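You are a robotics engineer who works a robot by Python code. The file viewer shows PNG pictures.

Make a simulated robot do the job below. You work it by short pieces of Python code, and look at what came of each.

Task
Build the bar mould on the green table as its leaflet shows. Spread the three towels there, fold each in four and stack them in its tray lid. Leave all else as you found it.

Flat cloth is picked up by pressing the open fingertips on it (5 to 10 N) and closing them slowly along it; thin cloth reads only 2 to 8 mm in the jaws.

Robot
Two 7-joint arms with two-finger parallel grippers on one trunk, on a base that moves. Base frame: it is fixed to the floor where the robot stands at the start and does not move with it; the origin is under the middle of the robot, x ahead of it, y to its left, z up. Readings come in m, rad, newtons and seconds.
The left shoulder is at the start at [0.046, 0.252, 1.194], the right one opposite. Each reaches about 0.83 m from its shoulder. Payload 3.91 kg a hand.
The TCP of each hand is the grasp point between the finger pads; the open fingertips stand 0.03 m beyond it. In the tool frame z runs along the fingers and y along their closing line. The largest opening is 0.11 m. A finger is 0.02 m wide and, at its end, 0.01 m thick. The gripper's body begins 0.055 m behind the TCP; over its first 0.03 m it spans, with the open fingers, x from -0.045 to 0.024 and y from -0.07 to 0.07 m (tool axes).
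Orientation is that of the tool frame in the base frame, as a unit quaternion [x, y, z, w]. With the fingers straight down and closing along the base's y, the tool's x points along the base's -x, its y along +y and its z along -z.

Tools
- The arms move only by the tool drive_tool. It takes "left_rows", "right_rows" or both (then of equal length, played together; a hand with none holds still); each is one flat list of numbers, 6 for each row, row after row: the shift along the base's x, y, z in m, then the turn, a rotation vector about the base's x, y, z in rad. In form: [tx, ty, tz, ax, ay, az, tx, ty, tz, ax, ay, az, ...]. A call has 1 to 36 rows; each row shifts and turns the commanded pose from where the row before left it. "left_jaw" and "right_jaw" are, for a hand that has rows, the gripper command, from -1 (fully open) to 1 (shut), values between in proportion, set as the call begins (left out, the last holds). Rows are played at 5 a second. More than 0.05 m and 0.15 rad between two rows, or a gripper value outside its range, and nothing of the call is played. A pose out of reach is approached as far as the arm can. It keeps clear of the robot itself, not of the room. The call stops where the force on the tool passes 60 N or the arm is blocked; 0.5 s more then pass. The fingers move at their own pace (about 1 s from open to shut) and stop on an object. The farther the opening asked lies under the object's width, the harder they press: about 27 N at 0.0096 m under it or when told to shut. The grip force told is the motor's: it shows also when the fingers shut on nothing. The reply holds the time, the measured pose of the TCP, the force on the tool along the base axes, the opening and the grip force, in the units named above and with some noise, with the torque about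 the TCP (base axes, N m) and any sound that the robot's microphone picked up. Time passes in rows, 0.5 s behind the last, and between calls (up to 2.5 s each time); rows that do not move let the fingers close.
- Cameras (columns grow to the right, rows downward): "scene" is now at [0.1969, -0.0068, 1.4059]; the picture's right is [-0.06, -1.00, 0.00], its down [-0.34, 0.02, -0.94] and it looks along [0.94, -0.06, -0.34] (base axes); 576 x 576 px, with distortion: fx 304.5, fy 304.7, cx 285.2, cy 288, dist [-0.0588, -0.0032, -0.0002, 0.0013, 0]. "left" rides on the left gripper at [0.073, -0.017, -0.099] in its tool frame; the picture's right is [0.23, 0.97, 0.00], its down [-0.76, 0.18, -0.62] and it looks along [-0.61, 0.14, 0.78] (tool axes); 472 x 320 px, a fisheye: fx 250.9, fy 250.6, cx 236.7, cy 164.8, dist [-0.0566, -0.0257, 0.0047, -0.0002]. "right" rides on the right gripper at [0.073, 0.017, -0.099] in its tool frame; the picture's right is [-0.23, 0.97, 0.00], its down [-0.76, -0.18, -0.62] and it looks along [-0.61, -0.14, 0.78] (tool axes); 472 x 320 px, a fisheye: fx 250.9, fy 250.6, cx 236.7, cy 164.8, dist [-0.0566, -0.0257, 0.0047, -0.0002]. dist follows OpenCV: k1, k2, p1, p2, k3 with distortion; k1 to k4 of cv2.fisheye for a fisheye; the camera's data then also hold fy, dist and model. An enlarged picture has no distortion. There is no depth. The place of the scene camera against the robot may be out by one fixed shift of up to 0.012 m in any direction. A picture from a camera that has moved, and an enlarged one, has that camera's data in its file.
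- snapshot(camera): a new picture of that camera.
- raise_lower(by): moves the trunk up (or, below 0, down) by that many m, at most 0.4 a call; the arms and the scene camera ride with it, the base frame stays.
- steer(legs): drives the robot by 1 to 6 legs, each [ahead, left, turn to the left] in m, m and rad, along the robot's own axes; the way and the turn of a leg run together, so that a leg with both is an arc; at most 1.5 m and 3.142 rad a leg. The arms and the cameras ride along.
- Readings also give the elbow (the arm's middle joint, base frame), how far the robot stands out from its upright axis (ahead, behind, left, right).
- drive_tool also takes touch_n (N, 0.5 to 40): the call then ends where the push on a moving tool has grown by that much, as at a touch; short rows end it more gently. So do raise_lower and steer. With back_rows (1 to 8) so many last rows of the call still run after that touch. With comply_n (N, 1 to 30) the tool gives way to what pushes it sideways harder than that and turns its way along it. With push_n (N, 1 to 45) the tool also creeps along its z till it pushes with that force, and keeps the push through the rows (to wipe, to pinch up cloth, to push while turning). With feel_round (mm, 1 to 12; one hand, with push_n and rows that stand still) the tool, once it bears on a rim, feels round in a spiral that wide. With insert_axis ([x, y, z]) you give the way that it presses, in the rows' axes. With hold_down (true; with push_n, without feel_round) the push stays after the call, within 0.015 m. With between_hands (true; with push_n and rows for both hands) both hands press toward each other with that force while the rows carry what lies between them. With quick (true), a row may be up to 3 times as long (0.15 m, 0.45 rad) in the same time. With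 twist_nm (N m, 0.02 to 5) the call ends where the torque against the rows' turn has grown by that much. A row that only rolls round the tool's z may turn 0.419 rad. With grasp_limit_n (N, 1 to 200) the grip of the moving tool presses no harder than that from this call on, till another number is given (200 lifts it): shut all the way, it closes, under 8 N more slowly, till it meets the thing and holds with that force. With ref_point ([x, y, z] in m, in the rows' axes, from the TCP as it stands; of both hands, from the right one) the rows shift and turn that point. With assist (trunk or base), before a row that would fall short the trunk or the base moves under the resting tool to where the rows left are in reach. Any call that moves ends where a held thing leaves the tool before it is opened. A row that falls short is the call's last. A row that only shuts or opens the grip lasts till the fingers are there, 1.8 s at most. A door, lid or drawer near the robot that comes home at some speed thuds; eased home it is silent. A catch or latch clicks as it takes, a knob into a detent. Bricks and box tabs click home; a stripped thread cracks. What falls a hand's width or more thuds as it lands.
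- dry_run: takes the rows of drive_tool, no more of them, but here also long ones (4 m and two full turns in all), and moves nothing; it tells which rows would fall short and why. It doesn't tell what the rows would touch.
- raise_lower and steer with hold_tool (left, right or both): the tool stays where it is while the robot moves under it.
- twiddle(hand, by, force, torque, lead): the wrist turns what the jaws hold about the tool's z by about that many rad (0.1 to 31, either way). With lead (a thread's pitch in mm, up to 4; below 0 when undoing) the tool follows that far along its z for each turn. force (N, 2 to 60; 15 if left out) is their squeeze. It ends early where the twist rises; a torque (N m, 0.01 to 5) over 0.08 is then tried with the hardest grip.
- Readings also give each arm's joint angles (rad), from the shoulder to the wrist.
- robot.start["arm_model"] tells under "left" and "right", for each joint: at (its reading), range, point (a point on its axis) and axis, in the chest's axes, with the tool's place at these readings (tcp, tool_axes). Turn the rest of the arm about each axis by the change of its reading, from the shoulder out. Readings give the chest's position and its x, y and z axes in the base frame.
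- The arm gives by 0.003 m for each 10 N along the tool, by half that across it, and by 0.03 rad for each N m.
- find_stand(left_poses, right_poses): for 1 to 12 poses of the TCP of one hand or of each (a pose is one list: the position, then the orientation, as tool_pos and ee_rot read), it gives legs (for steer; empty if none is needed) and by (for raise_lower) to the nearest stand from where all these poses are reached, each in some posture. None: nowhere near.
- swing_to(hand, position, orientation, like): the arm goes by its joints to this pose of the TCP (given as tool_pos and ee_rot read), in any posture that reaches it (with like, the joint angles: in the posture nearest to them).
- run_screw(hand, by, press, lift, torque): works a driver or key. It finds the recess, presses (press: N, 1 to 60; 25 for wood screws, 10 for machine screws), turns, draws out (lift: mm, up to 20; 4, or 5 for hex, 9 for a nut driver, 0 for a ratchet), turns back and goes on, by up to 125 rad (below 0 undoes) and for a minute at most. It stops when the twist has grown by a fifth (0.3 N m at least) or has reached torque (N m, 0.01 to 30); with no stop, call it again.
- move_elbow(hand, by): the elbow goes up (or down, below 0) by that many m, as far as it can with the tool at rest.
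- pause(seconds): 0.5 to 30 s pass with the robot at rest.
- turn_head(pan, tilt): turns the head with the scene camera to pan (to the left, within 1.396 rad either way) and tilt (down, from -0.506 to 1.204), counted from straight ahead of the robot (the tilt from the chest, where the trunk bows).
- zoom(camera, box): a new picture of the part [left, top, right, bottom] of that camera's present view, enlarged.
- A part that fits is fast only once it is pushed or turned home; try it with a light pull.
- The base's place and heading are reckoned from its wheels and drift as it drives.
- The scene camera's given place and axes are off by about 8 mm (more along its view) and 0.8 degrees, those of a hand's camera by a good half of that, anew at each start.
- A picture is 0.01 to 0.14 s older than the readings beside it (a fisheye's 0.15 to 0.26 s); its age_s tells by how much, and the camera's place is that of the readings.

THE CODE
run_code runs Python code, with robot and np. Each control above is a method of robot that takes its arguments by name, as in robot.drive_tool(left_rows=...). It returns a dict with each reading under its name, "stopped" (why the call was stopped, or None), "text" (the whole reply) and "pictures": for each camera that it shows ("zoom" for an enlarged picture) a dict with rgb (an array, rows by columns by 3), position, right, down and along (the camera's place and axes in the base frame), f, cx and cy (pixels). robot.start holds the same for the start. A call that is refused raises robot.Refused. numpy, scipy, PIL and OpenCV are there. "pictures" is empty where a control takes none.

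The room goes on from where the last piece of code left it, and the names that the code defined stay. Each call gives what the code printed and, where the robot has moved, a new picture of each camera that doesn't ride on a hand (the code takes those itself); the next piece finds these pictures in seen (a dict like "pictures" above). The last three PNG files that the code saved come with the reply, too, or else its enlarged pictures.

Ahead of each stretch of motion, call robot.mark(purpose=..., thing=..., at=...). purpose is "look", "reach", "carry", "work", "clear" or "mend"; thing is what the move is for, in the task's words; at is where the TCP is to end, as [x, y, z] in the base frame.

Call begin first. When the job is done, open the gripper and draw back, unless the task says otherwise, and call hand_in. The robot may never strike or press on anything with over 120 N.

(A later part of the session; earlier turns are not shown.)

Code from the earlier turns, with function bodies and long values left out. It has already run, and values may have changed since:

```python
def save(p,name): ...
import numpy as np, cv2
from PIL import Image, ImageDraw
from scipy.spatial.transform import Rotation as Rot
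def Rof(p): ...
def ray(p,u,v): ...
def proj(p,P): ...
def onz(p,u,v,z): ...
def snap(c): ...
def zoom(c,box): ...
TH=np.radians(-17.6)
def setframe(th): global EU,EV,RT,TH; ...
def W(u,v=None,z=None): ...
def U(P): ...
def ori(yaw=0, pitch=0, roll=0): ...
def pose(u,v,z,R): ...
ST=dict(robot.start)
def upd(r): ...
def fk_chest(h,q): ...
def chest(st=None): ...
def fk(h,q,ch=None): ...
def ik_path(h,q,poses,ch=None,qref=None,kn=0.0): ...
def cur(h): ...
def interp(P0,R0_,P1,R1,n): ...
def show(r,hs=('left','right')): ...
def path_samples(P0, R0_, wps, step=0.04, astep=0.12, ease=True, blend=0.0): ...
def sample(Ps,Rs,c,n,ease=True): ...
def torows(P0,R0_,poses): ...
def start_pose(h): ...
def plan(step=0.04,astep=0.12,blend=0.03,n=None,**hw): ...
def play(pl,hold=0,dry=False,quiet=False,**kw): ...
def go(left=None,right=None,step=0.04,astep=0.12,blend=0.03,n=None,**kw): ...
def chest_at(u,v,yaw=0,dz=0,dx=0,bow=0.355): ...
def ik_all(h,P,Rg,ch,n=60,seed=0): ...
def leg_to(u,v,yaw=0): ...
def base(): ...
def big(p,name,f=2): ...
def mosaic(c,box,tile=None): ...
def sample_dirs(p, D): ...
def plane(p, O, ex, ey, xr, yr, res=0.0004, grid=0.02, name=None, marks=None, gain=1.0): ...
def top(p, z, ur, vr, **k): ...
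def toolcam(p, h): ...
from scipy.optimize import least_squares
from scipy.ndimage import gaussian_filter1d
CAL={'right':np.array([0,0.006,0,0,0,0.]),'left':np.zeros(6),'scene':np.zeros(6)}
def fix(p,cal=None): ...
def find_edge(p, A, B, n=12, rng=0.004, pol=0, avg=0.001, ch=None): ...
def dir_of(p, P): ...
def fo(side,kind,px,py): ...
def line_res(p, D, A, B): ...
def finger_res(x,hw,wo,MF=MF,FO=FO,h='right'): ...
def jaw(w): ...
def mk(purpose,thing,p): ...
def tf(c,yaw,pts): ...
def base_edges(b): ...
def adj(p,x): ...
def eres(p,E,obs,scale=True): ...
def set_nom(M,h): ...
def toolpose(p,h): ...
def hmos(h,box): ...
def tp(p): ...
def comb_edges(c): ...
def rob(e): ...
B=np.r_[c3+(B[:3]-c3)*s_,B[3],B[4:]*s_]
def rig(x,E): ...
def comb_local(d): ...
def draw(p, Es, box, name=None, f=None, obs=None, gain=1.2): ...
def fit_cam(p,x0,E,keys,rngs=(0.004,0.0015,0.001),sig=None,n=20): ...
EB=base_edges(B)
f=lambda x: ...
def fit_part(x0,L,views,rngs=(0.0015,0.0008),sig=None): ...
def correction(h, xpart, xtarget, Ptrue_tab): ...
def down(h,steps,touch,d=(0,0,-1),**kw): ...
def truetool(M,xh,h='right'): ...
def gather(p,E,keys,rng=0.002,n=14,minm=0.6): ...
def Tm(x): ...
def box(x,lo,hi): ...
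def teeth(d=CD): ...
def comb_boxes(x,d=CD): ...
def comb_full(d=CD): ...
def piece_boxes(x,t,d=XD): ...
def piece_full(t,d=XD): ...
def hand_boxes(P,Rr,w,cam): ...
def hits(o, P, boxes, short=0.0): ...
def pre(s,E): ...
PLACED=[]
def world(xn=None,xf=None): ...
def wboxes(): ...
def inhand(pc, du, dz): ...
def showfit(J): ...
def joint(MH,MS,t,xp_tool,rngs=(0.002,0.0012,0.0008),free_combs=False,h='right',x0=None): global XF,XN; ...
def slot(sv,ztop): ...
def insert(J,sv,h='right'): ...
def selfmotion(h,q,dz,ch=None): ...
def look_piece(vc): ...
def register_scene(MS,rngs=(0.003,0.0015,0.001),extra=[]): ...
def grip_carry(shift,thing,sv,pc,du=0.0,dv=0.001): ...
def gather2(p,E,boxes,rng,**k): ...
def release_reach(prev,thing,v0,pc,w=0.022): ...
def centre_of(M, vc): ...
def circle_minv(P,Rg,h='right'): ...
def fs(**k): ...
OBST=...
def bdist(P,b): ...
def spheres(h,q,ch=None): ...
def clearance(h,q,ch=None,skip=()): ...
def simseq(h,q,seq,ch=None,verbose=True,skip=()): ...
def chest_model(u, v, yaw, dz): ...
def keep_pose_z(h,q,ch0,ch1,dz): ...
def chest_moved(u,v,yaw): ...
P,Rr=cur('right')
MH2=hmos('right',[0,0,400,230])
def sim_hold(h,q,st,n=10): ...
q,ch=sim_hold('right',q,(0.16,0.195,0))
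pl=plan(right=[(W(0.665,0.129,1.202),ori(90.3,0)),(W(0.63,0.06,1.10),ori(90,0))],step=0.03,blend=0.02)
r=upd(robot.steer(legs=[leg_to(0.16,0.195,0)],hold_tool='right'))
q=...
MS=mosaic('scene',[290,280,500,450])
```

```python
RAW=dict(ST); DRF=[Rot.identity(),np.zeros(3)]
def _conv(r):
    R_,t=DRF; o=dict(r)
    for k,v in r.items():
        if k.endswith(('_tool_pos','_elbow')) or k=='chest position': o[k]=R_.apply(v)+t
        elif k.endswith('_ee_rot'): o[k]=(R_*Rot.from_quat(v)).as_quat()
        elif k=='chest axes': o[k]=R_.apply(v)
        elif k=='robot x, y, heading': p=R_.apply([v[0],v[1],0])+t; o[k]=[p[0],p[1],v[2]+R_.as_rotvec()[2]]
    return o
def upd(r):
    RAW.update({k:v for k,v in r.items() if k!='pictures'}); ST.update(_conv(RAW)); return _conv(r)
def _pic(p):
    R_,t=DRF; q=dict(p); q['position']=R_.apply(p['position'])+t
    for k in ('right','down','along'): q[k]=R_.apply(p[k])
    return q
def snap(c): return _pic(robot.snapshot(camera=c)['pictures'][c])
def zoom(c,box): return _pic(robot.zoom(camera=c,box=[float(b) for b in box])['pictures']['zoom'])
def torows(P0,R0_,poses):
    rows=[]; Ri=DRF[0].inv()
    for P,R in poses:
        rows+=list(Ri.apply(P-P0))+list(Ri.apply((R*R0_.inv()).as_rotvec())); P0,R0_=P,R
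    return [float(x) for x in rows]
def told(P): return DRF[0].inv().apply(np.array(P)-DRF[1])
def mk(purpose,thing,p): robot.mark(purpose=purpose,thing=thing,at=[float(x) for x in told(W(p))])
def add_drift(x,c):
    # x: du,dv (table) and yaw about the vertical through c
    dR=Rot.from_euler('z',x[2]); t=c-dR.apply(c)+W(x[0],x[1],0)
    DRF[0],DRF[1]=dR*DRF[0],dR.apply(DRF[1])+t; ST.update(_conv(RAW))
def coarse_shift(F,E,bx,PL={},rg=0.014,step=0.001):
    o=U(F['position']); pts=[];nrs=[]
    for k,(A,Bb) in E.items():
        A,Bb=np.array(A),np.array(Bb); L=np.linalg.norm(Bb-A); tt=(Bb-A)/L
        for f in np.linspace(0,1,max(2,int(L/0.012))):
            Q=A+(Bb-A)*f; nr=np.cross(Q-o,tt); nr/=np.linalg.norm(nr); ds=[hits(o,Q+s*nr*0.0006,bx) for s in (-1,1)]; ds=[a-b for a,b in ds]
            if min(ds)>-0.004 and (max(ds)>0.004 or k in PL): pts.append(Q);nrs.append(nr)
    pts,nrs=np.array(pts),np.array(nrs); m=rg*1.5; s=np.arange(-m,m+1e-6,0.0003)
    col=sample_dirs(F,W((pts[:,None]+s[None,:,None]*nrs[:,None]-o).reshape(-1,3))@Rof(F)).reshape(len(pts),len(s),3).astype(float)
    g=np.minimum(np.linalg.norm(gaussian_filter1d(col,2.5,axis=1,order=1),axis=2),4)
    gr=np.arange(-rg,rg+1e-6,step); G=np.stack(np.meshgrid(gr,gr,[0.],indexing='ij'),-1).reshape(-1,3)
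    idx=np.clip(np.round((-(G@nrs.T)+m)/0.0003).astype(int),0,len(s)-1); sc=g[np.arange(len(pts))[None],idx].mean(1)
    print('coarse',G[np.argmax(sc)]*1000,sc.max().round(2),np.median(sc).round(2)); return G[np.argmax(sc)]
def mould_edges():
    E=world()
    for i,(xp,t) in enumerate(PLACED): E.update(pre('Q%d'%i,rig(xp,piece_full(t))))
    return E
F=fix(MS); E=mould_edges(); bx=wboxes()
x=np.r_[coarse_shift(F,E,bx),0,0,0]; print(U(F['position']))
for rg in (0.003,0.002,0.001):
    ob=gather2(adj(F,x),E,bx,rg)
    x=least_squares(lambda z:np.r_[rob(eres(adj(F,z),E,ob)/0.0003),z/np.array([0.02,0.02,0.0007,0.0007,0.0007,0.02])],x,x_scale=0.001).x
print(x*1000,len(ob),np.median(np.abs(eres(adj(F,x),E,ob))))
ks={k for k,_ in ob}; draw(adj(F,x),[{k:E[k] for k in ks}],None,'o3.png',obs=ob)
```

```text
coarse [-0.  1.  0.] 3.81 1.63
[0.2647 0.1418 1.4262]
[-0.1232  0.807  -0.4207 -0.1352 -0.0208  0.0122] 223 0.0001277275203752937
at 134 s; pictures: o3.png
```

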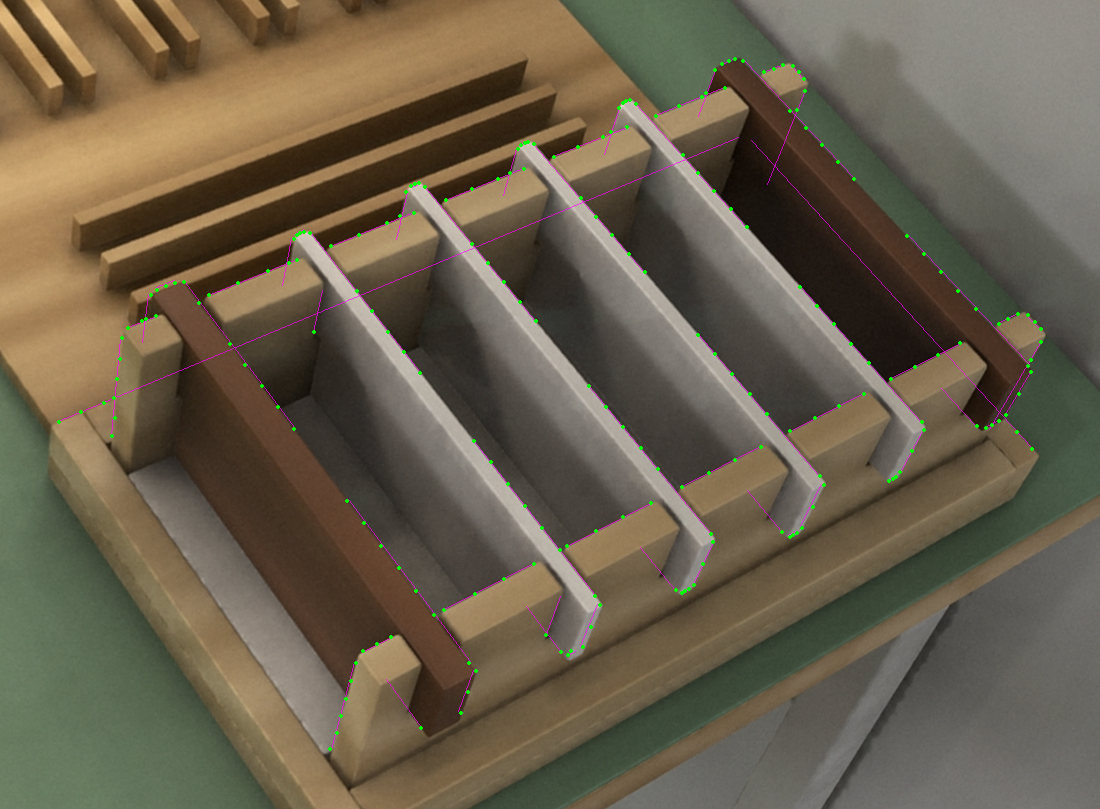

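```python
add_drift([x[0],x[1],x[5]],F['position'])
r=go(right=[(W(0.52,-0.19,0.95),ori(90,0)),(W(0.481,-0.258,0.912),ori(90,0))],step=0.035,blend=0.04,hold=2); print(ST['stands out'])
MH=hmos('right',[60,0,440,230]); big(MH,'r.png'); MS=mosaic('scene',[290,250,500,450])
save(zoom('scene',[290,250,490,450]),'z1.png')
```

```text
t=136.9 stopped=None
 right uvz=[ 0.48   -0.2575  0.9114] zax=[-0.004 -0.002 -1.   ] yax=[-1.    -0.001  0.004] F=[-0.4 -0.  -4.8] Tq=[0.02 0.38 0.  ] w=0.0058 g=27.7 elbow=[ 0.231 -0.382  1.232] q=[ 1.53  1.44 -1.84  1.98  1.35 -1.16 -1.  ]
  >> left_mean force: [-0.19, 0.28, 0.17] | right_mean force: [-0.44, -0.03, -4.93] | right joints allow a turn about the tool's z of: [4.014, -1.92]
[0.41, 0.28, 0.61, 0.65]
at 137 s; pictures: scene, r.png, z1.png
```

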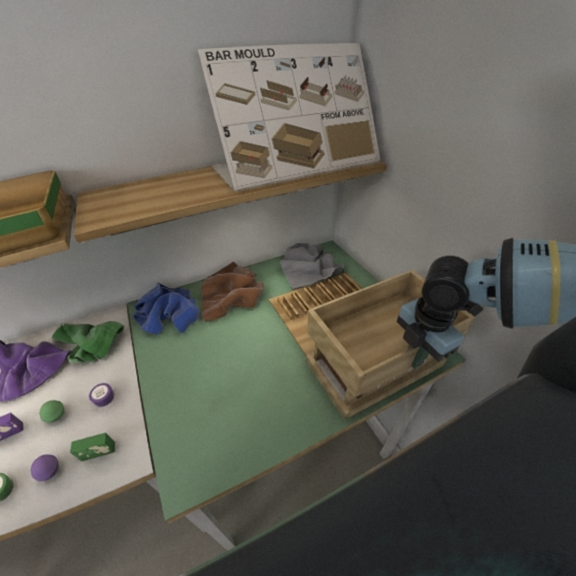

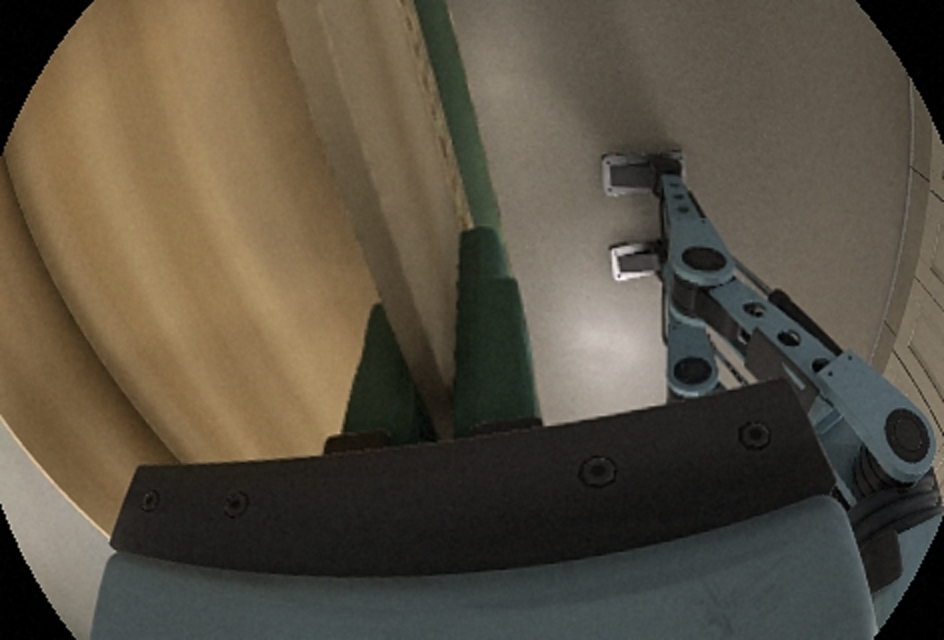

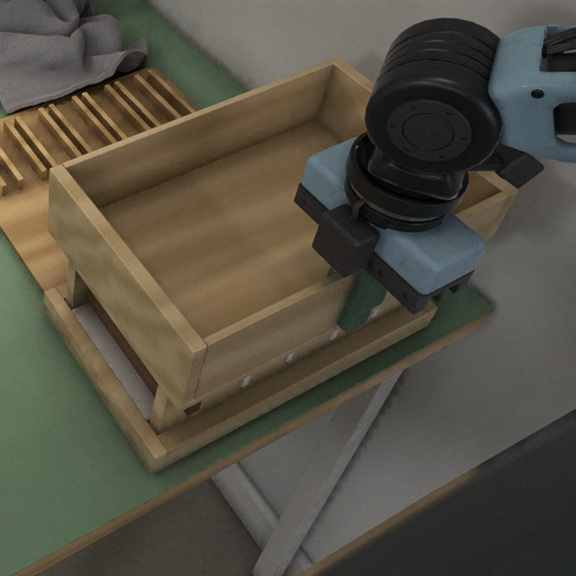

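```python
def tray_local(d,l,H):
    m=0.004; E={}
    for s,nm in ((1,'f'),(-1,'n')):
        E['t'+nm]=[(s*d,-l+m,H),(s*d,l-m,H)]; E['b'+nm]=[(s*d,-l+m,0),(s*d,l-m,0)]
        for e,en in ((1,'L'),(-1,'R')): E['v'+nm+en]=[(s*d,e*l,m),(s*d,e*l,H-m)]
    for e,en in ((1,'L'),(-1,'R')): E['t'+en]=[(-d+m,e*l,H),(d-m,e*l,H)]; E['b'+en]=[(-d+m,e*l,0),(d-m,e*l,0)]
    return E
def fit_tray(MS,x0,dims,extra=[],rngs=(0.006,0.003,0.0015,0.001),sig=[0.004,0.004,0.001,0.01,0.015,0.01,0.004,0.002,0.002]):
    F=fix(MS); z0=np.r_[x0,dims]; z=z0.copy(); xs=np.zeros(6); PL={k:v for k,v in EB.items() if k in('pl',)}
    for rg in rngs:
        bx=wboxes()+[box(z[:6],(-z[6],-z[7],0),(z[6],z[7],z[8]))]+extra
        Em={**mould_edges(),**PL}; om=gather2(adj(F,xs),Em,bx,min(rg,0.002))
        ot=gather2(adj(F,xs),rig(z[:6],tray_local(*z[6:])),bx,rg)
        s=least_squares(lambda y:np.r_[rob(eres(adj(F,y[9:]),Em,om)/0.0003),rob(eres(adj(F,y[9:]),rig(y[:6],tray_local(*y[6:9])),ot)/0.0003),(y[:9]-z0)/np.array(sig),y[9:]/np.array([0.0005]*3+[0.001]*3)],np.r_[z,xs],x_scale=0.001); z=s.x[:9]; xs=s.x[9:]
    E=rig(z[:6],tray_local(*z[6:])); print('tray',z,'cam',xs*1000,len(ot),len(om),np.median(np.abs(eres(adj(F,xs),E,ot))))
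    draw(adj(F,xs),[E,{k:Em[k] for k,_ in om}],None,'o1.png',obs=ot+om); return z
P=U(cur('right')[0])
zt=fit_tray(MS,[P[0]+0.092,P[1],P[2]-0.047,0,0.008,0],[0.095,0.155,0.076],extra=hand_boxes(*cur('right'),0.006,'scene'))
```

```text
tray [ 0.572  -0.2623  0.8646 -0.0119  0.009  -0.003   0.0937  0.1538  0.0776] cam [ 0.1085 -0.0695 -0.1996  0.1726  0.1156  0.3304] 81 30 3.731260940688244e-05
at 137 s; pictures: o1.png
```

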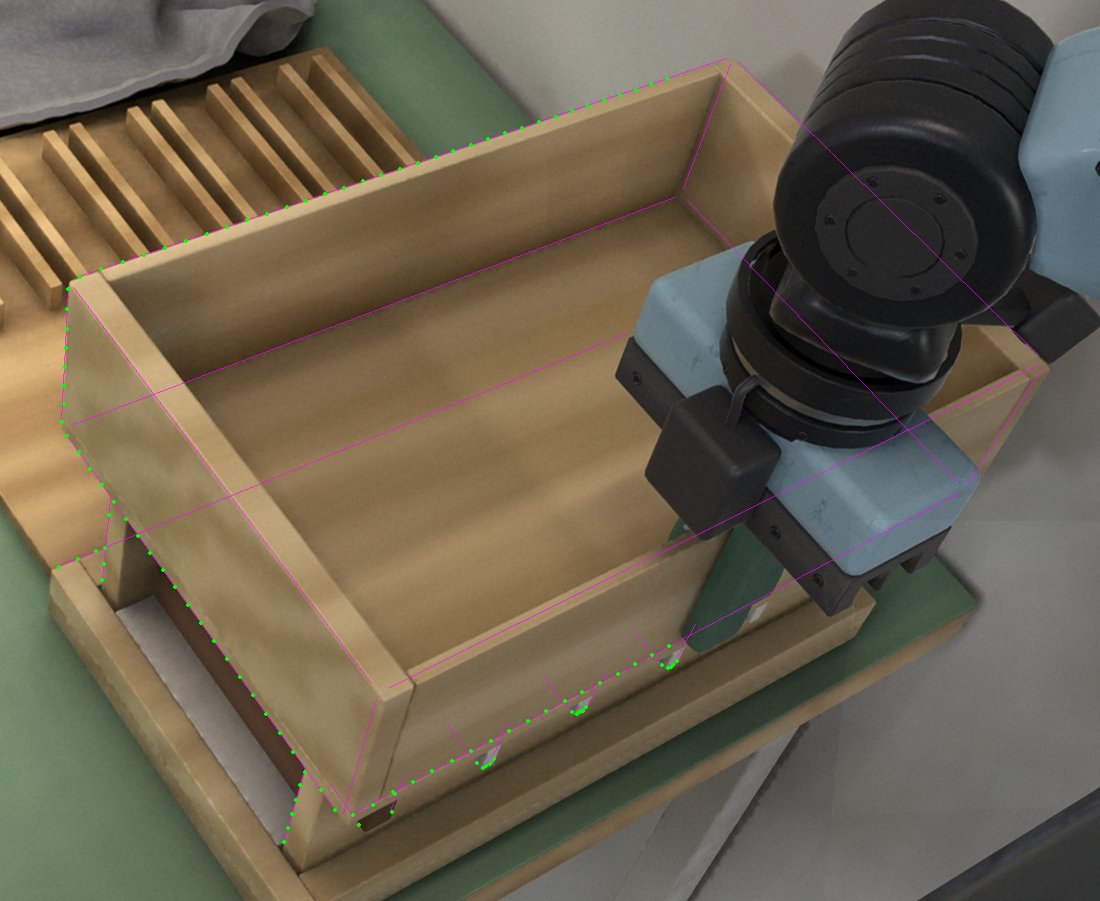

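```python
LAST={}
def draw(p,Es,box,name=None,f=None,obs=None,gain=1.2,size=1100):
    pts=W(np.vstack([np.array(v) for E in Es for v in E.values()])) if box is None else W(np.array(box))
    o=np.array(p['position']); D=pts-o; D/=np.linalg.norm(D,axis=1)[:,None]; a=D.mean(0); a/=np.linalg.norm(a)
    r_=np.array(p['right'])-a*(np.array(p['right'])@a); r_/=np.linalg.norm(r_); d_=np.cross(a,r_); R=np.array([r_,d_,a]).T
    Q=D@R; xy=Q[:,:2]/Q[:,2:]; lo,hi=xy.min(0),xy.max(0); pad=(hi-lo).max()*0.06; lo-=pad; hi+=pad; f=f or size/(hi-lo).max()
    X,Y=np.meshgrid(np.arange(lo[0],hi[0],1/f),np.arange(lo[1],hi[1],1/f))
    im=sample_dirs(p,np.stack([X.ravel(),Y.ravel(),np.ones(X.size)],1)@R.T@Rof(p)).reshape(*X.shape,3)
    I=Image.fromarray(np.clip(im*gain,0,255).astype(np.uint8)); d=ImageDraw.Draw(I,'RGBA')
    px=lambda v:tuple((((v@R)[:2]/(v@R)[2])-lo)*f)
    for E in Es:
        for k,v in E.items(): d.line([px(W(x)-o) for x in v],fill=(255,0,255,170))
    for k,Dd in (obs or []):
        x,y=px(Rof(p)@Dd); d.ellipse([x-1.5,y-1.5,x+1.5,y+1.5],fill=(0,255,0,255))
    if name: I.save(name)
    LAST[name]=dict(position=o,right=R[:,0],down=R[:,1],along=R[:,2],f=f,cx=-lo[0]*f,cy=-lo[1]*f)
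    return I
F=fix(MS)
cn=[(1,1,1),(1,-1,1),(-1,-1,1),(-1,1,1),(-1,1,0),(1,1,0)]
def corners(z): return rig(z[:6],{'c':[(a*z[6],b*z[7],c*z[8]) for a,b,c in cn]})['c']
ims=[]
for i,c in enumerate(corners(zt)):
    I=draw(F,[],[c+d for d in np.array([[0.012,0.012,0],[-0.012,-0.012,0],[0.012,-0.012,0],[-0.012,0.012,0]])],'c%d.png'%i,size=360,gain=1.5)
    x_,y_=proj(LAST['c%d.png'%i],W(c))[0]; d=ImageDraw.Draw(I); d.ellipse([x_-2,y_-2,x_+2,y_+2],outline=(255,0,255))
    T=Image.new('RGB',(370,370)); T.paste(I,(0,0)); ims.append(np.array(T))
import os
for i in range(6): os.remove('c%d.png'%i)
Image.fromarray(np.vstack([np.hstack(ims[:3]),np.hstack(ims[3:])])).save('o1.png')
```

```text
at 137 s; pictures: o1.png
```

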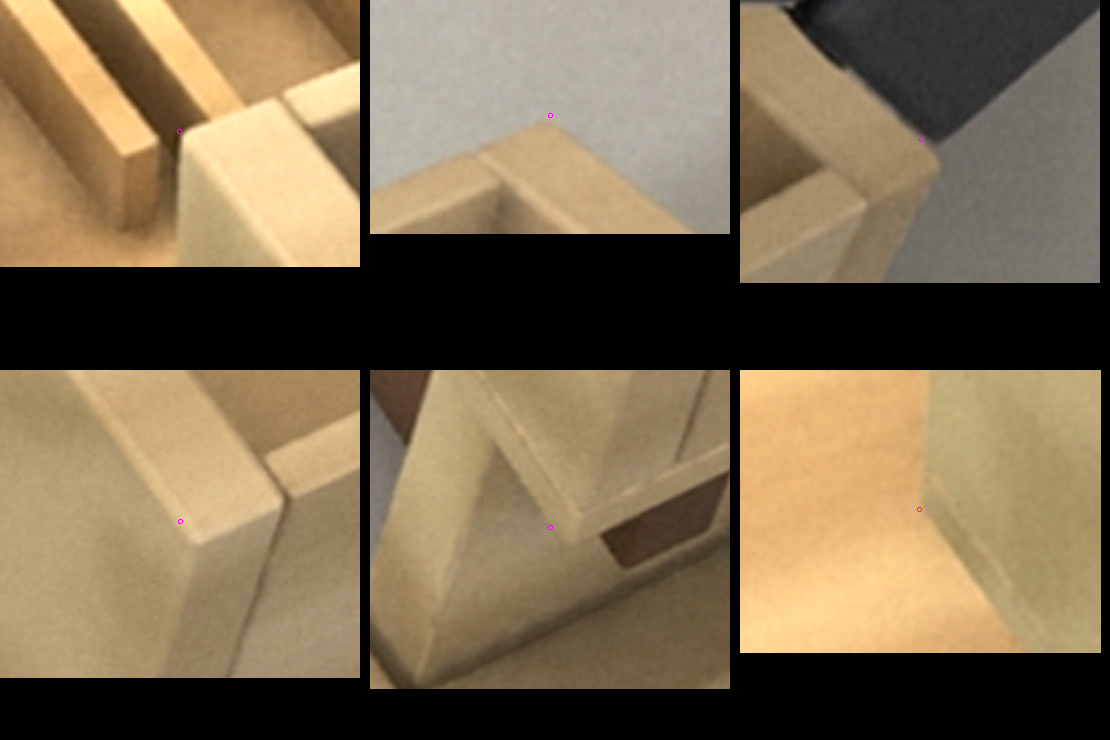

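```python
clk=[(181,133),(551-370,116),(944-740,162),(196,545-370),(569-370,548-370),(920-740,510-370)]
rays=[ray(LAST['c%d.png'%i],*c) for i,c in enumerate(clk)]
def f(z):
    C=W(corners(z)); o=[np.cross(c-o_,d)/0.0003 for c,(o_,d) in zip(C,rays)]
    return np.r_[np.concatenate(o),(z[2]-(P[2]-0.048))/0.001,(z[7]-0.1545)/0.001,z[3:6]/0.02]
s=least_squares(f,zt,x_scale=0.001); zt=s.x; print(zt,s.fun.round(1))
tg=np.array([B[0],B[1],0.8455+0.004,0,0,B[3]])
Pn,Rn=correction('right',zt[:6],tg,P+np.array([0,-0.003,0]))
```

```text
[ 0.5712 -0.2635  0.8633 -0.0121  0.0092 -0.003   0.0955  0.1542  0.0773] [-0.2  0.  -0.1 -0.2 -0.2  0.1  0.3  0.2 -0.2  0.3 -0.2  0.2 -0.7 -0.  -0.1  0.5  0.2  0.2 -0.1 -0.3 -0.6  0.5 -0.1]
corr mm [ -0.6   3.7 -14.6] mrad [12.1 -9.2  2. ]
at 137 s; pictures: none, as the robot has not moved
```

```python
r=go(right=[(Pn,Rn)],n=3)
def down(h,steps,touch,d=(0,0,-1),**kw):
    rows=[]; dv=DRF[0].inv().apply(W(np.array(d,float)))
    for s in steps: rows+=[float(x) for x in dv*s]+[0.,0.,0.]
    r=upd(robot.drive_tool(**{h+'_rows':rows},touch_n=touch,**kw)); show(r,[h]); return r
r=down('right',[0.002]*7,6)
save(zoom('scene',[290,260,480,450]),'z1.png')
```

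```text
t=137.8 stopped=None
 right uvz=[ 0.4804 -0.254   0.8966] zax=[ 0.008  0.007 -1.   ] yax=[-1.    -0.001 -0.008] F=[-0.3  0.  -4.7] Tq=[0.02 0.38 0.  ] w=0.0058 g=26.9 elbow=[ 0.235 -0.381  1.228] q=[ 1.5   1.42 -1.86  1.96  1.33 -1.11 -0.99]
  >> right joints allow a turn about the tool's z of: [4.014, -1.92]
t=139.4 stopped=stopped in row 6 (right hand): the force on the tool changed by as much as was asked; the commanded pose now lies on the row's line, as far along as the tool got
 right uvz=[ 0.48   -0.2533  0.8921] zax=[ 0.007  0.012 -1.   ] yax=[-1.    -0.001 -0.007] F=[-0.1 -0.1 -2.5] Tq=[0.09 0.28 0.01] w=0.0058 g=26.7 elbow=[ 0.236 -0.381  1.227] q=[ 1.48  1.42 -1.86  1.96  1.33 -1.09 -0.99]
  >> right joints allow a turn about the tool's z of: [4.014, -1.92] | stopped in row 6 (right hand): the force on the tool changed by as much as was asked; the commanded pose now lies on the row's line, as far along as the tool got
at 139 s; pictures: scene, z1.png
```

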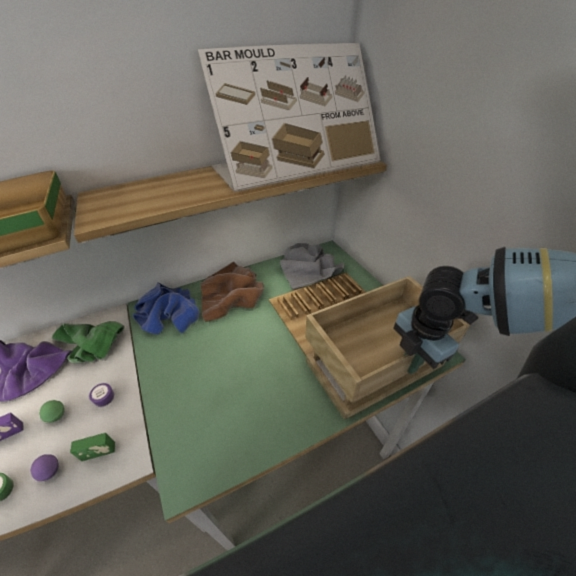

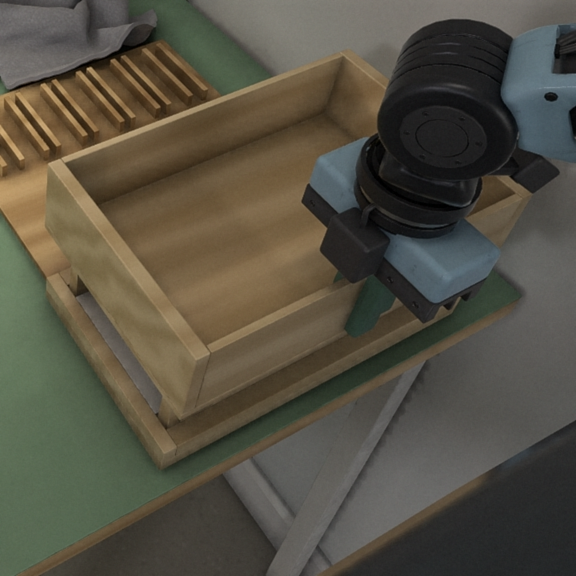

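```python
P,Rr=cur('right'); p=U(P); mk('clear','tray lid',(p[0],p[1],0.975))
go(right=[(P+W(0,0,-0.0007),Rr)],n=1,right_jaw=jaw(0.03),quiet=True)
r=go(right=[(W(p[0],p[1],0.975),Rr)],step=0.03)
MS=mosaic('scene',[120,225,490,450])
zt2=fit_tray(MS,[B[0],B[1],0.8455,0,0,0],[0.0955,0.1542,0.0773],extra=hand_boxes(*cur('right'),0.03,'scene'),rngs=(0.003,0.0015,0.001),sig=[0.004,0.004,0.0005,0.003,0.003,0.01,0.0003,0.0003,0.0003])
top(fix(MS),0.775,(0.85,1.17),(-0.47,0.33),res=0.0006,grid=0.05,name='o2.png',gain=1.4)
```

```text
t=141.5 stopped=None
 right uvz=[ 0.4797 -0.2529  0.9749] zax=[ 0.007  0.01  -1.   ] yax=[-1.    -0.001 -0.007] F=[-0.5 -0.3  0.1] Tq=[ 0.04 -0.07  0.  ] w=0.0298 g=0.0 elbow=[ 0.21  -0.386  1.243] q=[ 1.59  1.51 -1.72  2.06  1.43 -1.32 -1.02]
  >> right joints allow a turn about the tool's z of: [4.014, -1.92]
tray [ 0.5716 -0.2584  0.8455  0.0003  0.0005 -0.0023  0.0954  0.1542  0.0773] cam [-0.0158  0.2199  0.0218 -0.1516  0.3465  0.3264] 89 11 3.938832666064009e-05
at 141 s; pictures: scene, o1.png, o2.png
```

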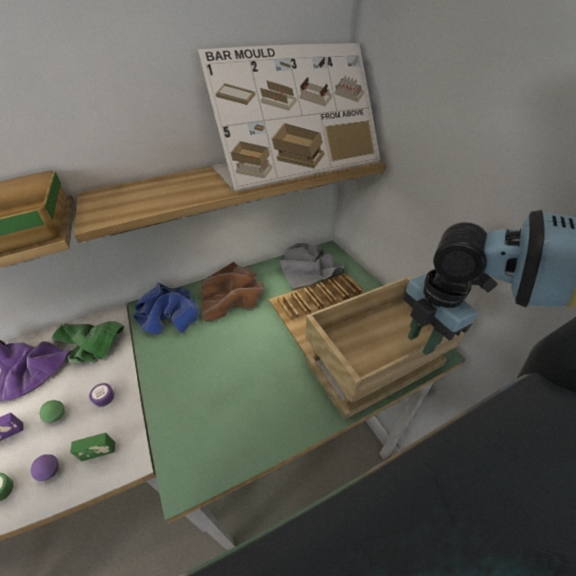

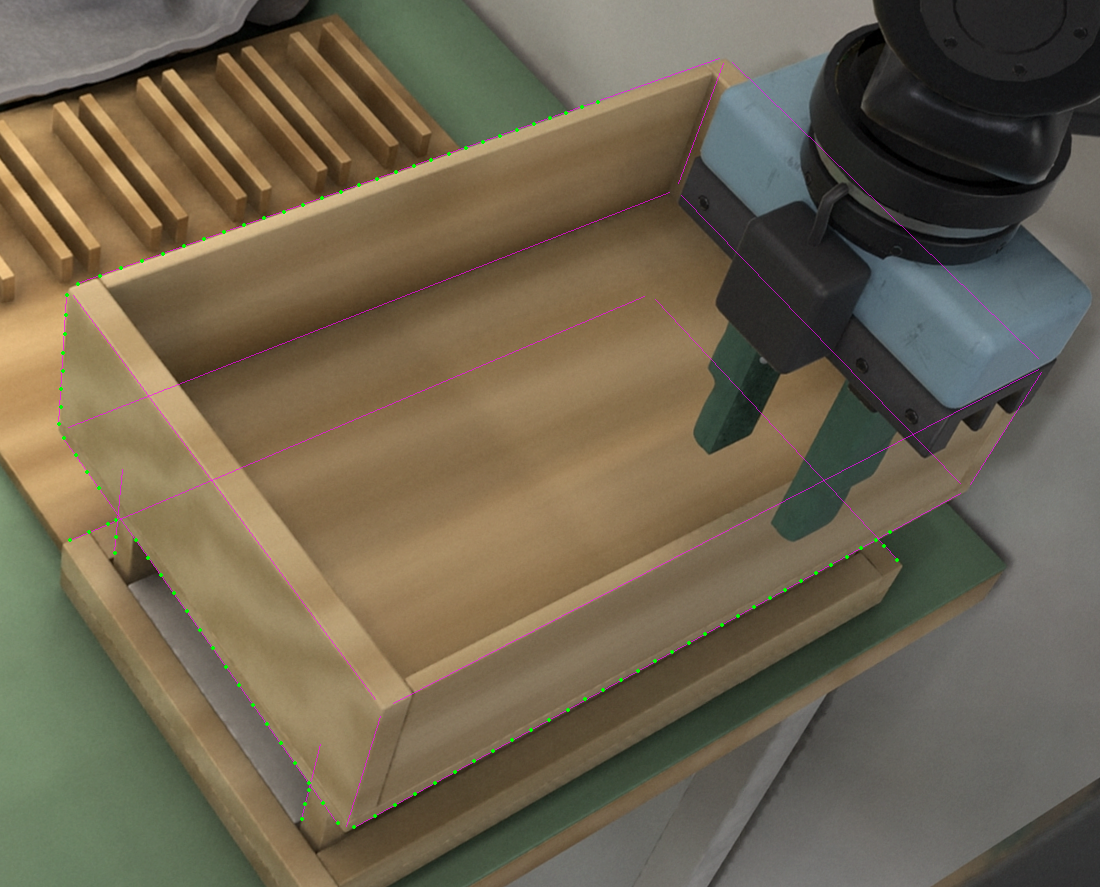

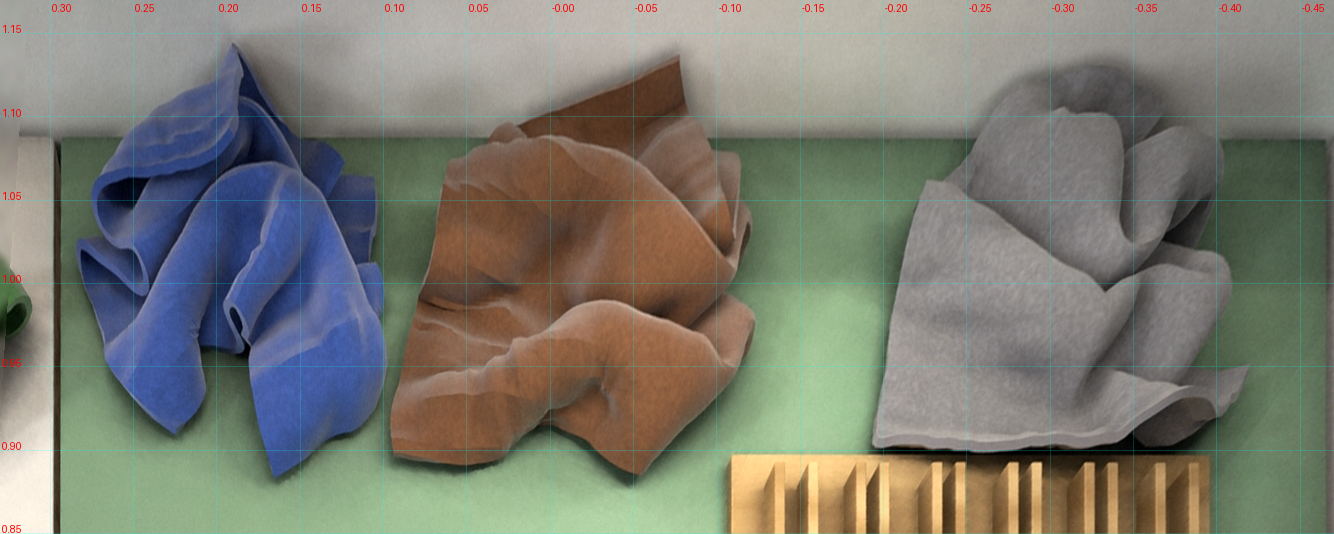

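```python
OBST['mould']=((0.476,-0.413,0.755),(0.667,-0.104,0.923)); OBST['rack']=((0.668,-0.41,0.755),(0.915,-0.11,0.782))
MFL=mosaic('left',[50,70,420,240]); set_nom(MFL,'left')
CAL['left']=np.zeros(6)
def fingerview(cal):
    TC=toolcam(fix(MFL,cal),'left')
    a=plane(TC,[0,0.055,0],[1,0,0],[0,0,1],(-0.03,0.03),(-0.06,0.045),res=0.00015,grid=0.01,gain=1.8)
    b=plane(TC,[0,-0.055,0],[1,0,0],[0,0,1],(-0.03,0.03),(-0.06,0.045),res=0.00015,grid=0.01,gain=1.8)
    Image.fromarray(np.hstack([np.array(a),np.array(b)])).save('o1.png'); return TC
TCL=fingerview(np.zeros(6))
save(zoom('scene',[125,268,205,348]),'z1.png'); save(zoom('scene',[192,252,272,332]),'z2.png')
```

```text
at 141 s; pictures: o1.png, z1.png, z2.png
```

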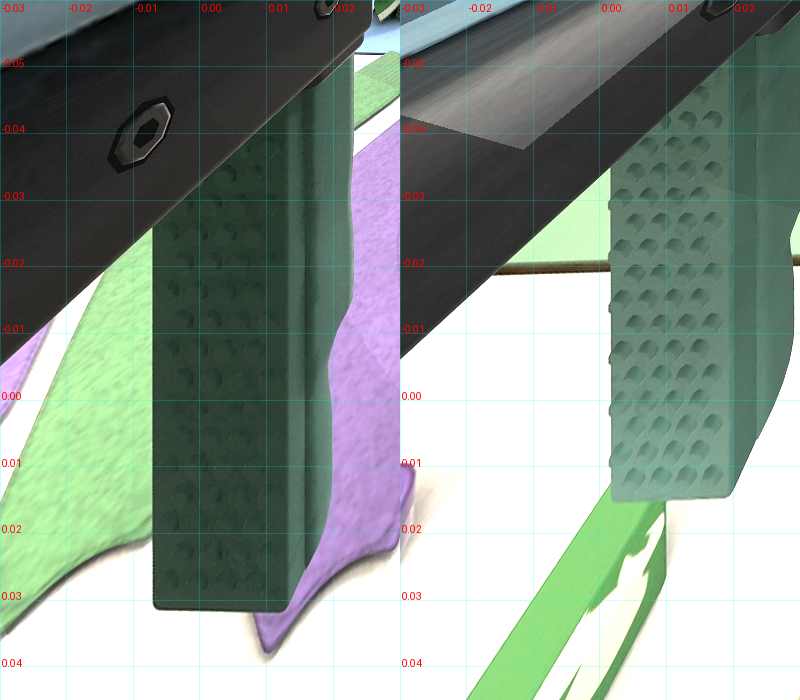

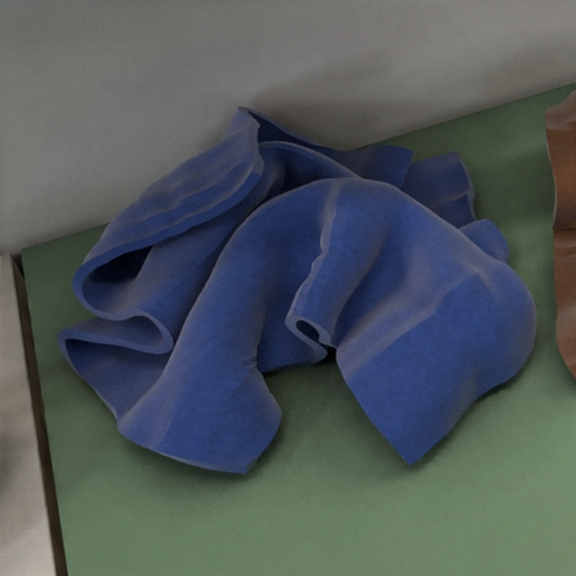

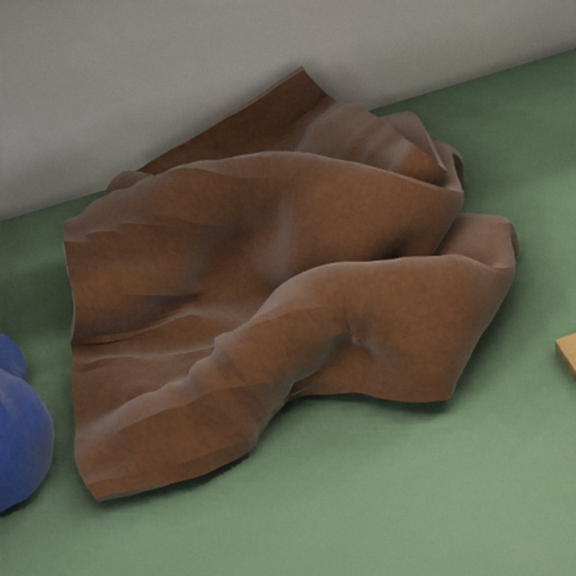

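```python
FOL=[]
def fol(side,kind,px,py): FOL.append((dir_of(TCL,[-0.03+0.00015*px,0.055*side,-0.06+0.00015*py]),kind,side))
for a in [(152.5,240),(153,600)]: fol(1,'far',*a)
for a in [(289,110),(288,600)]: fol(1,'near',*a)
for a in [(162,609),(278,612)]: fol(1,'tip',*a)
for a in [(211,180),(211.5,490)]: fol(-1,'far',*a)
for a in [(331,80),(330,485)]: fol(-1,'near',*a)
for a in [(220,501),(322,497)]: fol(-1,'tip',*a)
def f(x): return np.r_[finger_res(x[:6],x[6],x[7],MFL,FOL,'left'),x[:3]/0.004,x[3:6]/0.006,(x[6]-0.0096)/0.0003,(x[7]-0.055)/0.0003]
s=least_squares(f,np.r_[np.zeros(6),0.01,0.055],x_scale=0.001); print(s.x*1000,s.fun.round(1)); CAL['left']=s.x[:6].copy()
print(ST['left_joint angles'],ST['right_joint angles'])
# trunk model from the three heights seen: (height change, chest ahead, chest z, bow)
TRK=np.array([[-0.08,0.0548,1.1161,29.3],[0,0.0302,1.2006,20.4],[0.056,-0.0068,1.2566,9.0]])
def chest_model(u,v,yaw,dz):
    g=[np.polyval(np.polyfit(TRK[:,0],TRK[:,i],2),dz) if dz>=-0.08 else TRK[0,i]+(dz+0.08)*[0,-0.18,1.05,-75][i] for i in range(4)]
    Rz=Rot.from_euler('z',TH+np.radians(yaw)); return W(u,v,0)+Rz.apply([g[1],0,g[2]]),(Rz*Rot.from_euler('y',np.radians(g[3]))).as_matrix()
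for dz in (-0.03,-0.07):
    ch=chest_model(0.195,0.175,0,dz); print('trunk',dz)
    ql=ik_path('left',[1.4,0.9,-1.0,1.8,1.3,-1.6,0.6],[(W(0.68,0.27,0.88),ori(0,10))],ch)[0][0]
    simseq('left',ql,[('far',(0.915,0.22,0.79),ori(-15,25)),('back',(0.70,0.26,0.79),ori(0,10)),('hang',(0.70,0.26,1.07),ori(0,10)),('lay0',(0.80,0.26,1.0),ori(0,10)),('near',(0.55,0.26,0.79),ori(0,0)),('mid',(0.70,0.26,0.9),ori(0,0)),('fold',(0.84,0.26,0.795),ori(0,10))],ch)
    qr=ik_path('right',[1.4,0.9,-1.0,1.8,1.3,-1.6,0.6],[(W(0.68,0.0,0.88),ori(0,10))],ch)[0][0]
    simseq('right',qr,[('far',(0.895,0.165,0.79),ori(25,25)),('back',(0.70,-0.02,0.79),ori(0,10)),('hang',(0.70,-0.02,1.07),ori(0,10)),('lay0',(0.80,-0.02,1.0),ori(0,10)),('near',(0.55,-0.02,0.79),ori(0,0)),('mid',(0.70,-0.02,0.9),ori(0,0)),('fold',(0.84,-0.02,0.795),ori(0,10)),('grey',(0.94,-0.21,0.80),ori(0,25))],ch)
```

```text
[-5.606   3.7663  4.3958 -1.5495  1.2439  8.9959  9.7384 55.0746] [-1.   0.4  0.6  0.6  0.1 -0.4 -0.5 -0.4  0.2  1.3  0.  -0.6 -1.4  0.9  1.1 -0.3  0.2  1.5  0.5  0.2]
[1.117, 1.054, -0.878, 2.164, 1.407, -1.854, 0.984] [1.59, 1.511, -1.716, 2.063, 1.433, -1.316, -1.018]
trunk -0.03
far       [ 1.62 -0.16 -1.19  0.31  0.94 -0.91  0.24] elb [0.56 0.35 1.05] err 0.000 marg 0.24 (0.012, 'body', 'table2')
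back      [ 1.36  0.4  -1.27  1.64  0.83 -1.55  1.14] elb [0.52 0.53 0.98] err 0.000 marg 0.40 (0.004, 'body', 'table2')
hang      [ 1.83  0.37 -1.07  1.76  1.3  -1.99  1.26] elb [0.57 0.52 1.12] err 0.000 marg 0.02 (0.025, 'body', 'table2')
lay0      [ 1.8   0.28 -1.16  1.35  1.14 -1.76  0.95] elb [0.58 0.49 1.11] err 0.000 marg 0.05 (0.023, 'body', 'shelf')
near      [ 1.28  0.51 -1.39  2.05  0.93 -1.68  1.45] elb [0.49 0.56 0.96] err 0.000 marg 0.23 (0.004, 'body', 'table2')
mid       [ 1.58  0.38 -1.21  1.65  1.18 -1.77  1.15] elb [0.55 0.53 1.04] err 0.000 marg 0.23 (0.016, 'body', 'table2')
fold      [ 1.57  0.13 -1.29  0.9   0.98 -1.34  0.75] elb [0.56 0.44 1.03] err 0.000 marg 0.28 (0.01, 'body', 'table2')
far       [ 1.58 -0.11 -1.21  0.5   0.94 -0.95  0.18] elb [ 0.56 -0.01  1.03] err 0.000 marg 0.29 (0.007, 'elbow', 'mould')
back      [ 1.31  0.67 -1.2   1.76  0.89 -1.48  0.99] elb [ 0.48 -0.26  0.99] err 0.000 marg 0.41 (-0.013, 'fore', 'mould')
hang      [ 1.77  0.65 -0.97  1.88  1.35 -1.99  1.09] elb [ 0.53 -0.26  1.11] err 0.000 marg 0.02 (-0.003, 'elbow', 'mould')
lay0      [ 1.74  0.52 -1.08  1.47  1.16 -1.78  0.81] elb [ 0.55 -0.22  1.1 ] err 0.000 marg 0.05 (0.023, 'body', 'shelf')
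near      [ 1.18  0.83 -1.26  2.18  0.95 -1.6   1.25] elb [ 0.43 -0.3   0.99] err 0.000 marg 0.23 (-0.012, 'fore', 'mould')
mid       [ 1.51  0.65 -1.12  1.77  1.21 -1.77  0.99] elb [ 0.51 -0.26  1.04] err 0.000 marg 0.24 (-0.003, 'fore', 'mould')
fold      [ 1.51  0.38 -1.19  1.07  0.98 -1.35  0.63] elb [ 0.54 -0.17  1.02] err 0.000 marg 0.28 (0.018, 'elbow', 'mould')
grey      [ 1.67  0.26 -1.06  0.12  1.2  -0.87 -0.2 ] elb [ 0.57 -0.15  1.06] err 0.004 marg 0.09 (0.018, 'fore', 'mould')
trunk -0.07
far       [ 1.68  0.02 -1.21  0.72  0.88 -1.09  0.44] elb [0.58 0.4  1.  ] err 0.000 marg 0.21 (0.011, 'body', 'table2')
back      [ 1.46  0.41 -1.22  1.75  0.87 -1.66  1.18] elb [0.53 0.54 0.94] err 0.000 marg 0.35 (0.004, 'body', 'table2')
hang      [ 2.04  0.38 -1.1   1.75  1.44 -1.99  1.3 ] elb [0.59 0.52 1.12] err 0.000 marg 0.02 (0.025, 'body', 'table2')
lay0      [ 1.98  0.3  -1.2   1.38  1.26 -1.79  1.  ] elb [0.59 0.5  1.1 ] err 0.000 marg 0.05 (0.023, 'body', 'shelf')
near      [ 1.49  0.52 -1.43  2.15  1.06 -1.71  1.56] elb [0.52 0.57 0.95] err 0.000 marg 0.21 (0.004, 'body', 'table2')
mid       [ 1.76  0.41 -1.25  1.71  1.31 -1.79  1.22] elb [0.57 0.53 1.03] err 0.000 marg 0.21 (0.016, 'body', 'table2')
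fold      [ 1.71  0.21 -1.35  1.06  1.07 -1.41  0.84] elb [0.58 0.47 1.01] err 0.000 marg 0.25 (0.01, 'body', 'table2')
far       [ 1.66  0.01 -1.21  0.79  0.9  -1.1   0.32] elb [ 0.58 -0.05  0.99] err 0.000 marg 0.24 (-0.022, 'elbow', 'mould')
back      [ 1.41  0.7  -1.15  1.87  0.94 -1.58  1.03] elb [ 0.49 -0.27  0.96] err 0.000 marg 0.42 (-0.043, 'elbow', 'mould')
hang      [ 2.    0.67 -1.03  1.87  1.48 -1.99  1.13] elb [ 0.54 -0.26  1.11] err 0.000 marg 0.02 (-0.034, 'elbow', 'mould')
lay0      [ 1.93  0.55 -1.14  1.5   1.28 -1.8   0.86] elb [ 0.56 -0.23  1.09] err 0.000 marg 0.05 (0.023, 'body', 'shelf')
near      [ 1.41  0.88 -1.33  2.29  1.07 -1.63  1.35] elb [ 0.46 -0.31  0.98] err 0.000 marg 0.21 (-0.02, 'elbow', 'mould')
mid       [ 1.71  0.69 -1.18  1.83  1.34 -1.78  1.06] elb [ 0.53 -0.27  1.03] err 0.000 marg 0.22 (-0.016, 'elbow', 'mould')
fold      [ 1.66  0.46 -1.27  1.21  1.08 -1.41  0.72] elb [ 0.56 -0.2   1.  ] err 0.000 marg 0.26 (0.001, 'elbow', 'mould')
grey      [ 1.71  0.51 -1.17  0.65  1.15 -1.02  0.12] elb [ 0.55 -0.21  1.02] err 0.000 marg 0.62 (0.003, 'elbow', 'mould')
at 141 s; pictures: none, as the robot has not moved
```

```python
ch0=chest()
qr=simseq('right',ST['right_joint angles'],[('ready',(0.64,0.02,1.04),ori(0,15))])
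ql=simseq('left',ST['left_joint angles'],[('ready',(0.60,0.36,1.04),ori(0,15))])
st=(0.2,0.165,0); dz=-0.045
ch1=chest_moved(*st); ch2=chest_model(*st,dz)
qr=keep_pose_z('right',qr,ch1,ch2,dz-0.056); ql=keep_pose_z('left',ql,ch1,ch2,dz-0.056); print(qr.round(2),ql.round(2),U(fk('right',qr,ch2)[0]))
simseq('right',qr,[('look',(0.83,0.15,0.87),ori(-10,25)),('far',(0.905,0.158,0.785),ori(-15,25)),('back',(0.70,-0.0,0.80),ori(35,15)),('hang',(0.72,-0.02,1.08),ori(35,25)),('lay0',(0.80,-0.02,1.02),ori(35,25)),('near',(0.55,-0.02,0.79),ori(35,10)),('mid',(0.70,-0.02,0.9),ori(0,0)),('fold',(0.84,-0.02,0.795),ori(0,10)),('grey',(0.94,-0.21,0.80),ori(0,25))],ch2)
simseq('left',ql,[('far',(0.915,0.22,0.79),ori(-15,25)),('back',(0.70,0.26,0.79),ori(-35,10)),('hang',(0.72,0.26,1.08),ori(-35,25)),('lay0',(0.80,0.26,1.02),ori(-35,25)),('near',(0.55,0.26,0.79),ori(-35,10)),('mid',(0.70,0.26,0.9),ori(0,0)),('fold',(0.84,0.26,0.795),ori(0,10))],ch2)
F=fix(MS); print('leg foot',U(onz(F,228,546,0.0)))
```

```text
ready     [ 1.66  0.69 -1.58  1.86  1.27 -1.43  1.17] elb [ 0.44 -0.25  1.24] err 0.000 marg 0.43 (0.025, 'elbow', 'wallR')
ready     [ 1.21  0.65 -1.04  2.04  1.02 -1.82  1.16] elb [0.43 0.63 1.13] err 0.000 marg 0.15 (0.233, 'body', 'shelf')
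[ 1.88  0.76 -1.46  2.09  1.22 -1.56  1.29] [ 1.4   0.66 -0.94  2.25  1.01 -1.96  1.27] [ 0.6804 -0.006   0.939 ]
look      [ 1.82  0.13 -1.56  1.24  0.94 -1.38  1.36] elb [ 0.59 -0.1   1.07] err 0.000 marg 0.46 (0.072, 'elbow', 'mould')
far       [ 1.71 -0.28 -1.59  0.3   1.02 -1.04  1.02] elb [0.55 0.06 1.05] err 0.008 marg 0.12 (0.062, 'cam', 'table')
back      [ 1.76  0.74 -1.72  1.87  1.12 -1.1   0.63] elb [ 0.52 -0.29  1.07] err 0.000 marg 0.30 (0.015, 'fore', 'mould')
hang      [ 2.19  0.88 -1.44  1.97  1.56 -1.39  0.51] elb [ 0.5  -0.32  1.19] err 0.000 marg 0.49 (0.027, 'cam', 'mould')
lay0      [ 2.08  0.76 -1.5   1.68  1.48 -1.26  0.34] elb [ 0.53 -0.29  1.16] err 0.000 marg 0.59 (0.043, 'body', 'shelf')
near      [ 1.68  0.91 -1.83  2.32  0.9  -1.24  0.93] elb [ 0.48 -0.33  1.06] err 0.000 marg 0.19 (0.006, 'body', 'mould')
mid       [ 1.92  0.71 -1.59  1.81  1.47 -1.5   1.11] elb [ 0.54 -0.28  1.11] err 0.000 marg 0.23 (0.005, 'body', 'mould')
fold      [ 1.77  0.43 -1.63  1.16  1.29 -1.19  0.79] elb [ 0.57 -0.2   1.06] err 0.000 marg 0.54 (0.034, 'fore', 'mould')
grey      [ 1.73  0.47 -1.5   0.58  1.42 -0.87  0.14] elb [ 0.56 -0.21  1.05] err 0.000 marg 0.55 (0.034, 'fore', 'mould')
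far       [ 1.58 -0.   -1.12  0.66  0.79 -1.06  0.38] elb [0.57 0.39 1.01] err 0.000 marg 0.09 (0.011, 'body', 'table2')
back      [ 1.36  0.47 -1.2   1.73  0.91 -1.52  0.5 ] elb [0.51 0.54 0.96] err 0.000 marg 0.48 (0.005, 'body', 'table2')
hang      [ 1.76  0.47 -0.89  1.92  1.21 -1.82  0.61] elb [0.57 0.55 1.08] err 0.000 marg 0.18 (0.025, 'body', 'table2')
lay0      [ 1.71  0.42 -0.96  1.63  1.09 -1.64  0.38] elb [0.57 0.53 1.06] err 0.000 marg 0.22 (0.043, 'body', 'shelf')
near      [ 1.19  0.59 -1.29  2.23  0.75 -1.66  0.83] elb [0.47 0.58 0.93] err 0.000 marg 0.28 (0.005, 'body', 'table2')
mid       [ 1.48  0.35 -1.    1.71  1.07 -1.95  1.11] elb [0.55 0.51 0.99] err 0.000 marg 0.06 (0.017, 'body', 'table2')
fold      [ 1.52  0.17 -1.11  1.03  0.84 -1.46  0.74] elb [0.56 0.45 0.99] err 0.000 marg 0.11 (0.01, 'body', 'table2')
leg foot [0.5138 0.2777 0.    ]
at 141 s; pictures: none, as the robot has not moved
```

```python
mk('reach','blue towel',(0.90,0.22,0.79))
r=go(right=[(W(0.52,-0.12,1.02),ori(60,5)),(W(0.66,0.03,1.04),ori(0,15))],left=[(W(0.70,0.33,1.04),ori(0,20))],step=0.04,astep=0.14,right_jaw=jaw(0.05),left_jaw=jaw(0.05))
r=upd(robot.steer(legs=[leg_to(0.205,0.16,0)])); show(r,[]); base()
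r=upd(robot.raise_lower(by=-0.115)); show(r); base()
r=upd(robot.turn_head(pan=-0.1,tilt=0.76)); show(r,[])
```

```text
t=144.5 stopped=None
 left uvz=[0.7004 0.3302 1.0401] zax=[ 0.339  0.    -0.941] yax=[0.001 1.    0.001] F=[-0.3  0.5  0.3] Tq=[-0.09 -0.03 -0.03] w=0.0496 g=0.0 elbow=[0.464 0.576 1.146] q=[ 1.32  0.48 -1.11  1.65  0.93 -1.66  1.  ]
 right uvz=[0.66   0.0296 1.0402] zax=[ 0.261  0.001 -0.965] yax=[-0.003  1.    -0.   ] F=[ 0.  -0.1  0.1] Tq=[ 0.   -0.01  0.  ] w=0.0499 g=0.1 elbow=[ 0.449 -0.233  1.241] q=[ 1.68  0.64 -1.6   1.77  1.29 -1.41  1.14]
  >> left joints allow a turn about the tool's z of: [4.189, -2.443] | right joints allow a turn about the tool's z of: [1.92, -4.189]
t=146.1 stopped=None
base uv [0.2062 0.1593] yaw -0.05 out [0.56, 0.28, 0.46, 0.49] chest [0.1936 0.1594 1.2572] bow 8.8 trunk [-0.507, 0.007]
t=148.1 stopped=None
 left uvz=[0.7418 0.3003 0.9269] zax=[ 0.335  0.001 -0.942] yax=[-0.015  1.    -0.005] F=[-0.2  0.   0.2] Tq=[-0.02 -0.03 -0.01] w=0.0496 g=0.0 elbow=[0.528 0.513 0.941] q=[ 1.35  0.37 -0.74  1.9   0.68 -2.    0.91]
 right uvz=[ 0.7061 -0.0009  0.9261] zax=[ 0.263  0.012 -0.965] yax=[-0.026  1.     0.005] F=[-0.4 -0.1 -0.2] Tq=[ 0.02 -0.06  0.01] w=0.0499 g=0.0 elbow=[ 0.529 -0.261  0.999] q=[ 1.53  0.61 -0.99  2.    1.02 -1.85  1.1 ]
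base uv [0.2064 0.1592] yaw -0.05 out [0.56, 0.29, 0.43, 0.5] chest [0.2528 0.1591 1.137 ] bow 27.6 trunk [-0.392, 0.122]
t=149.3 stopped=None
at 149 s; pictures: scene
```

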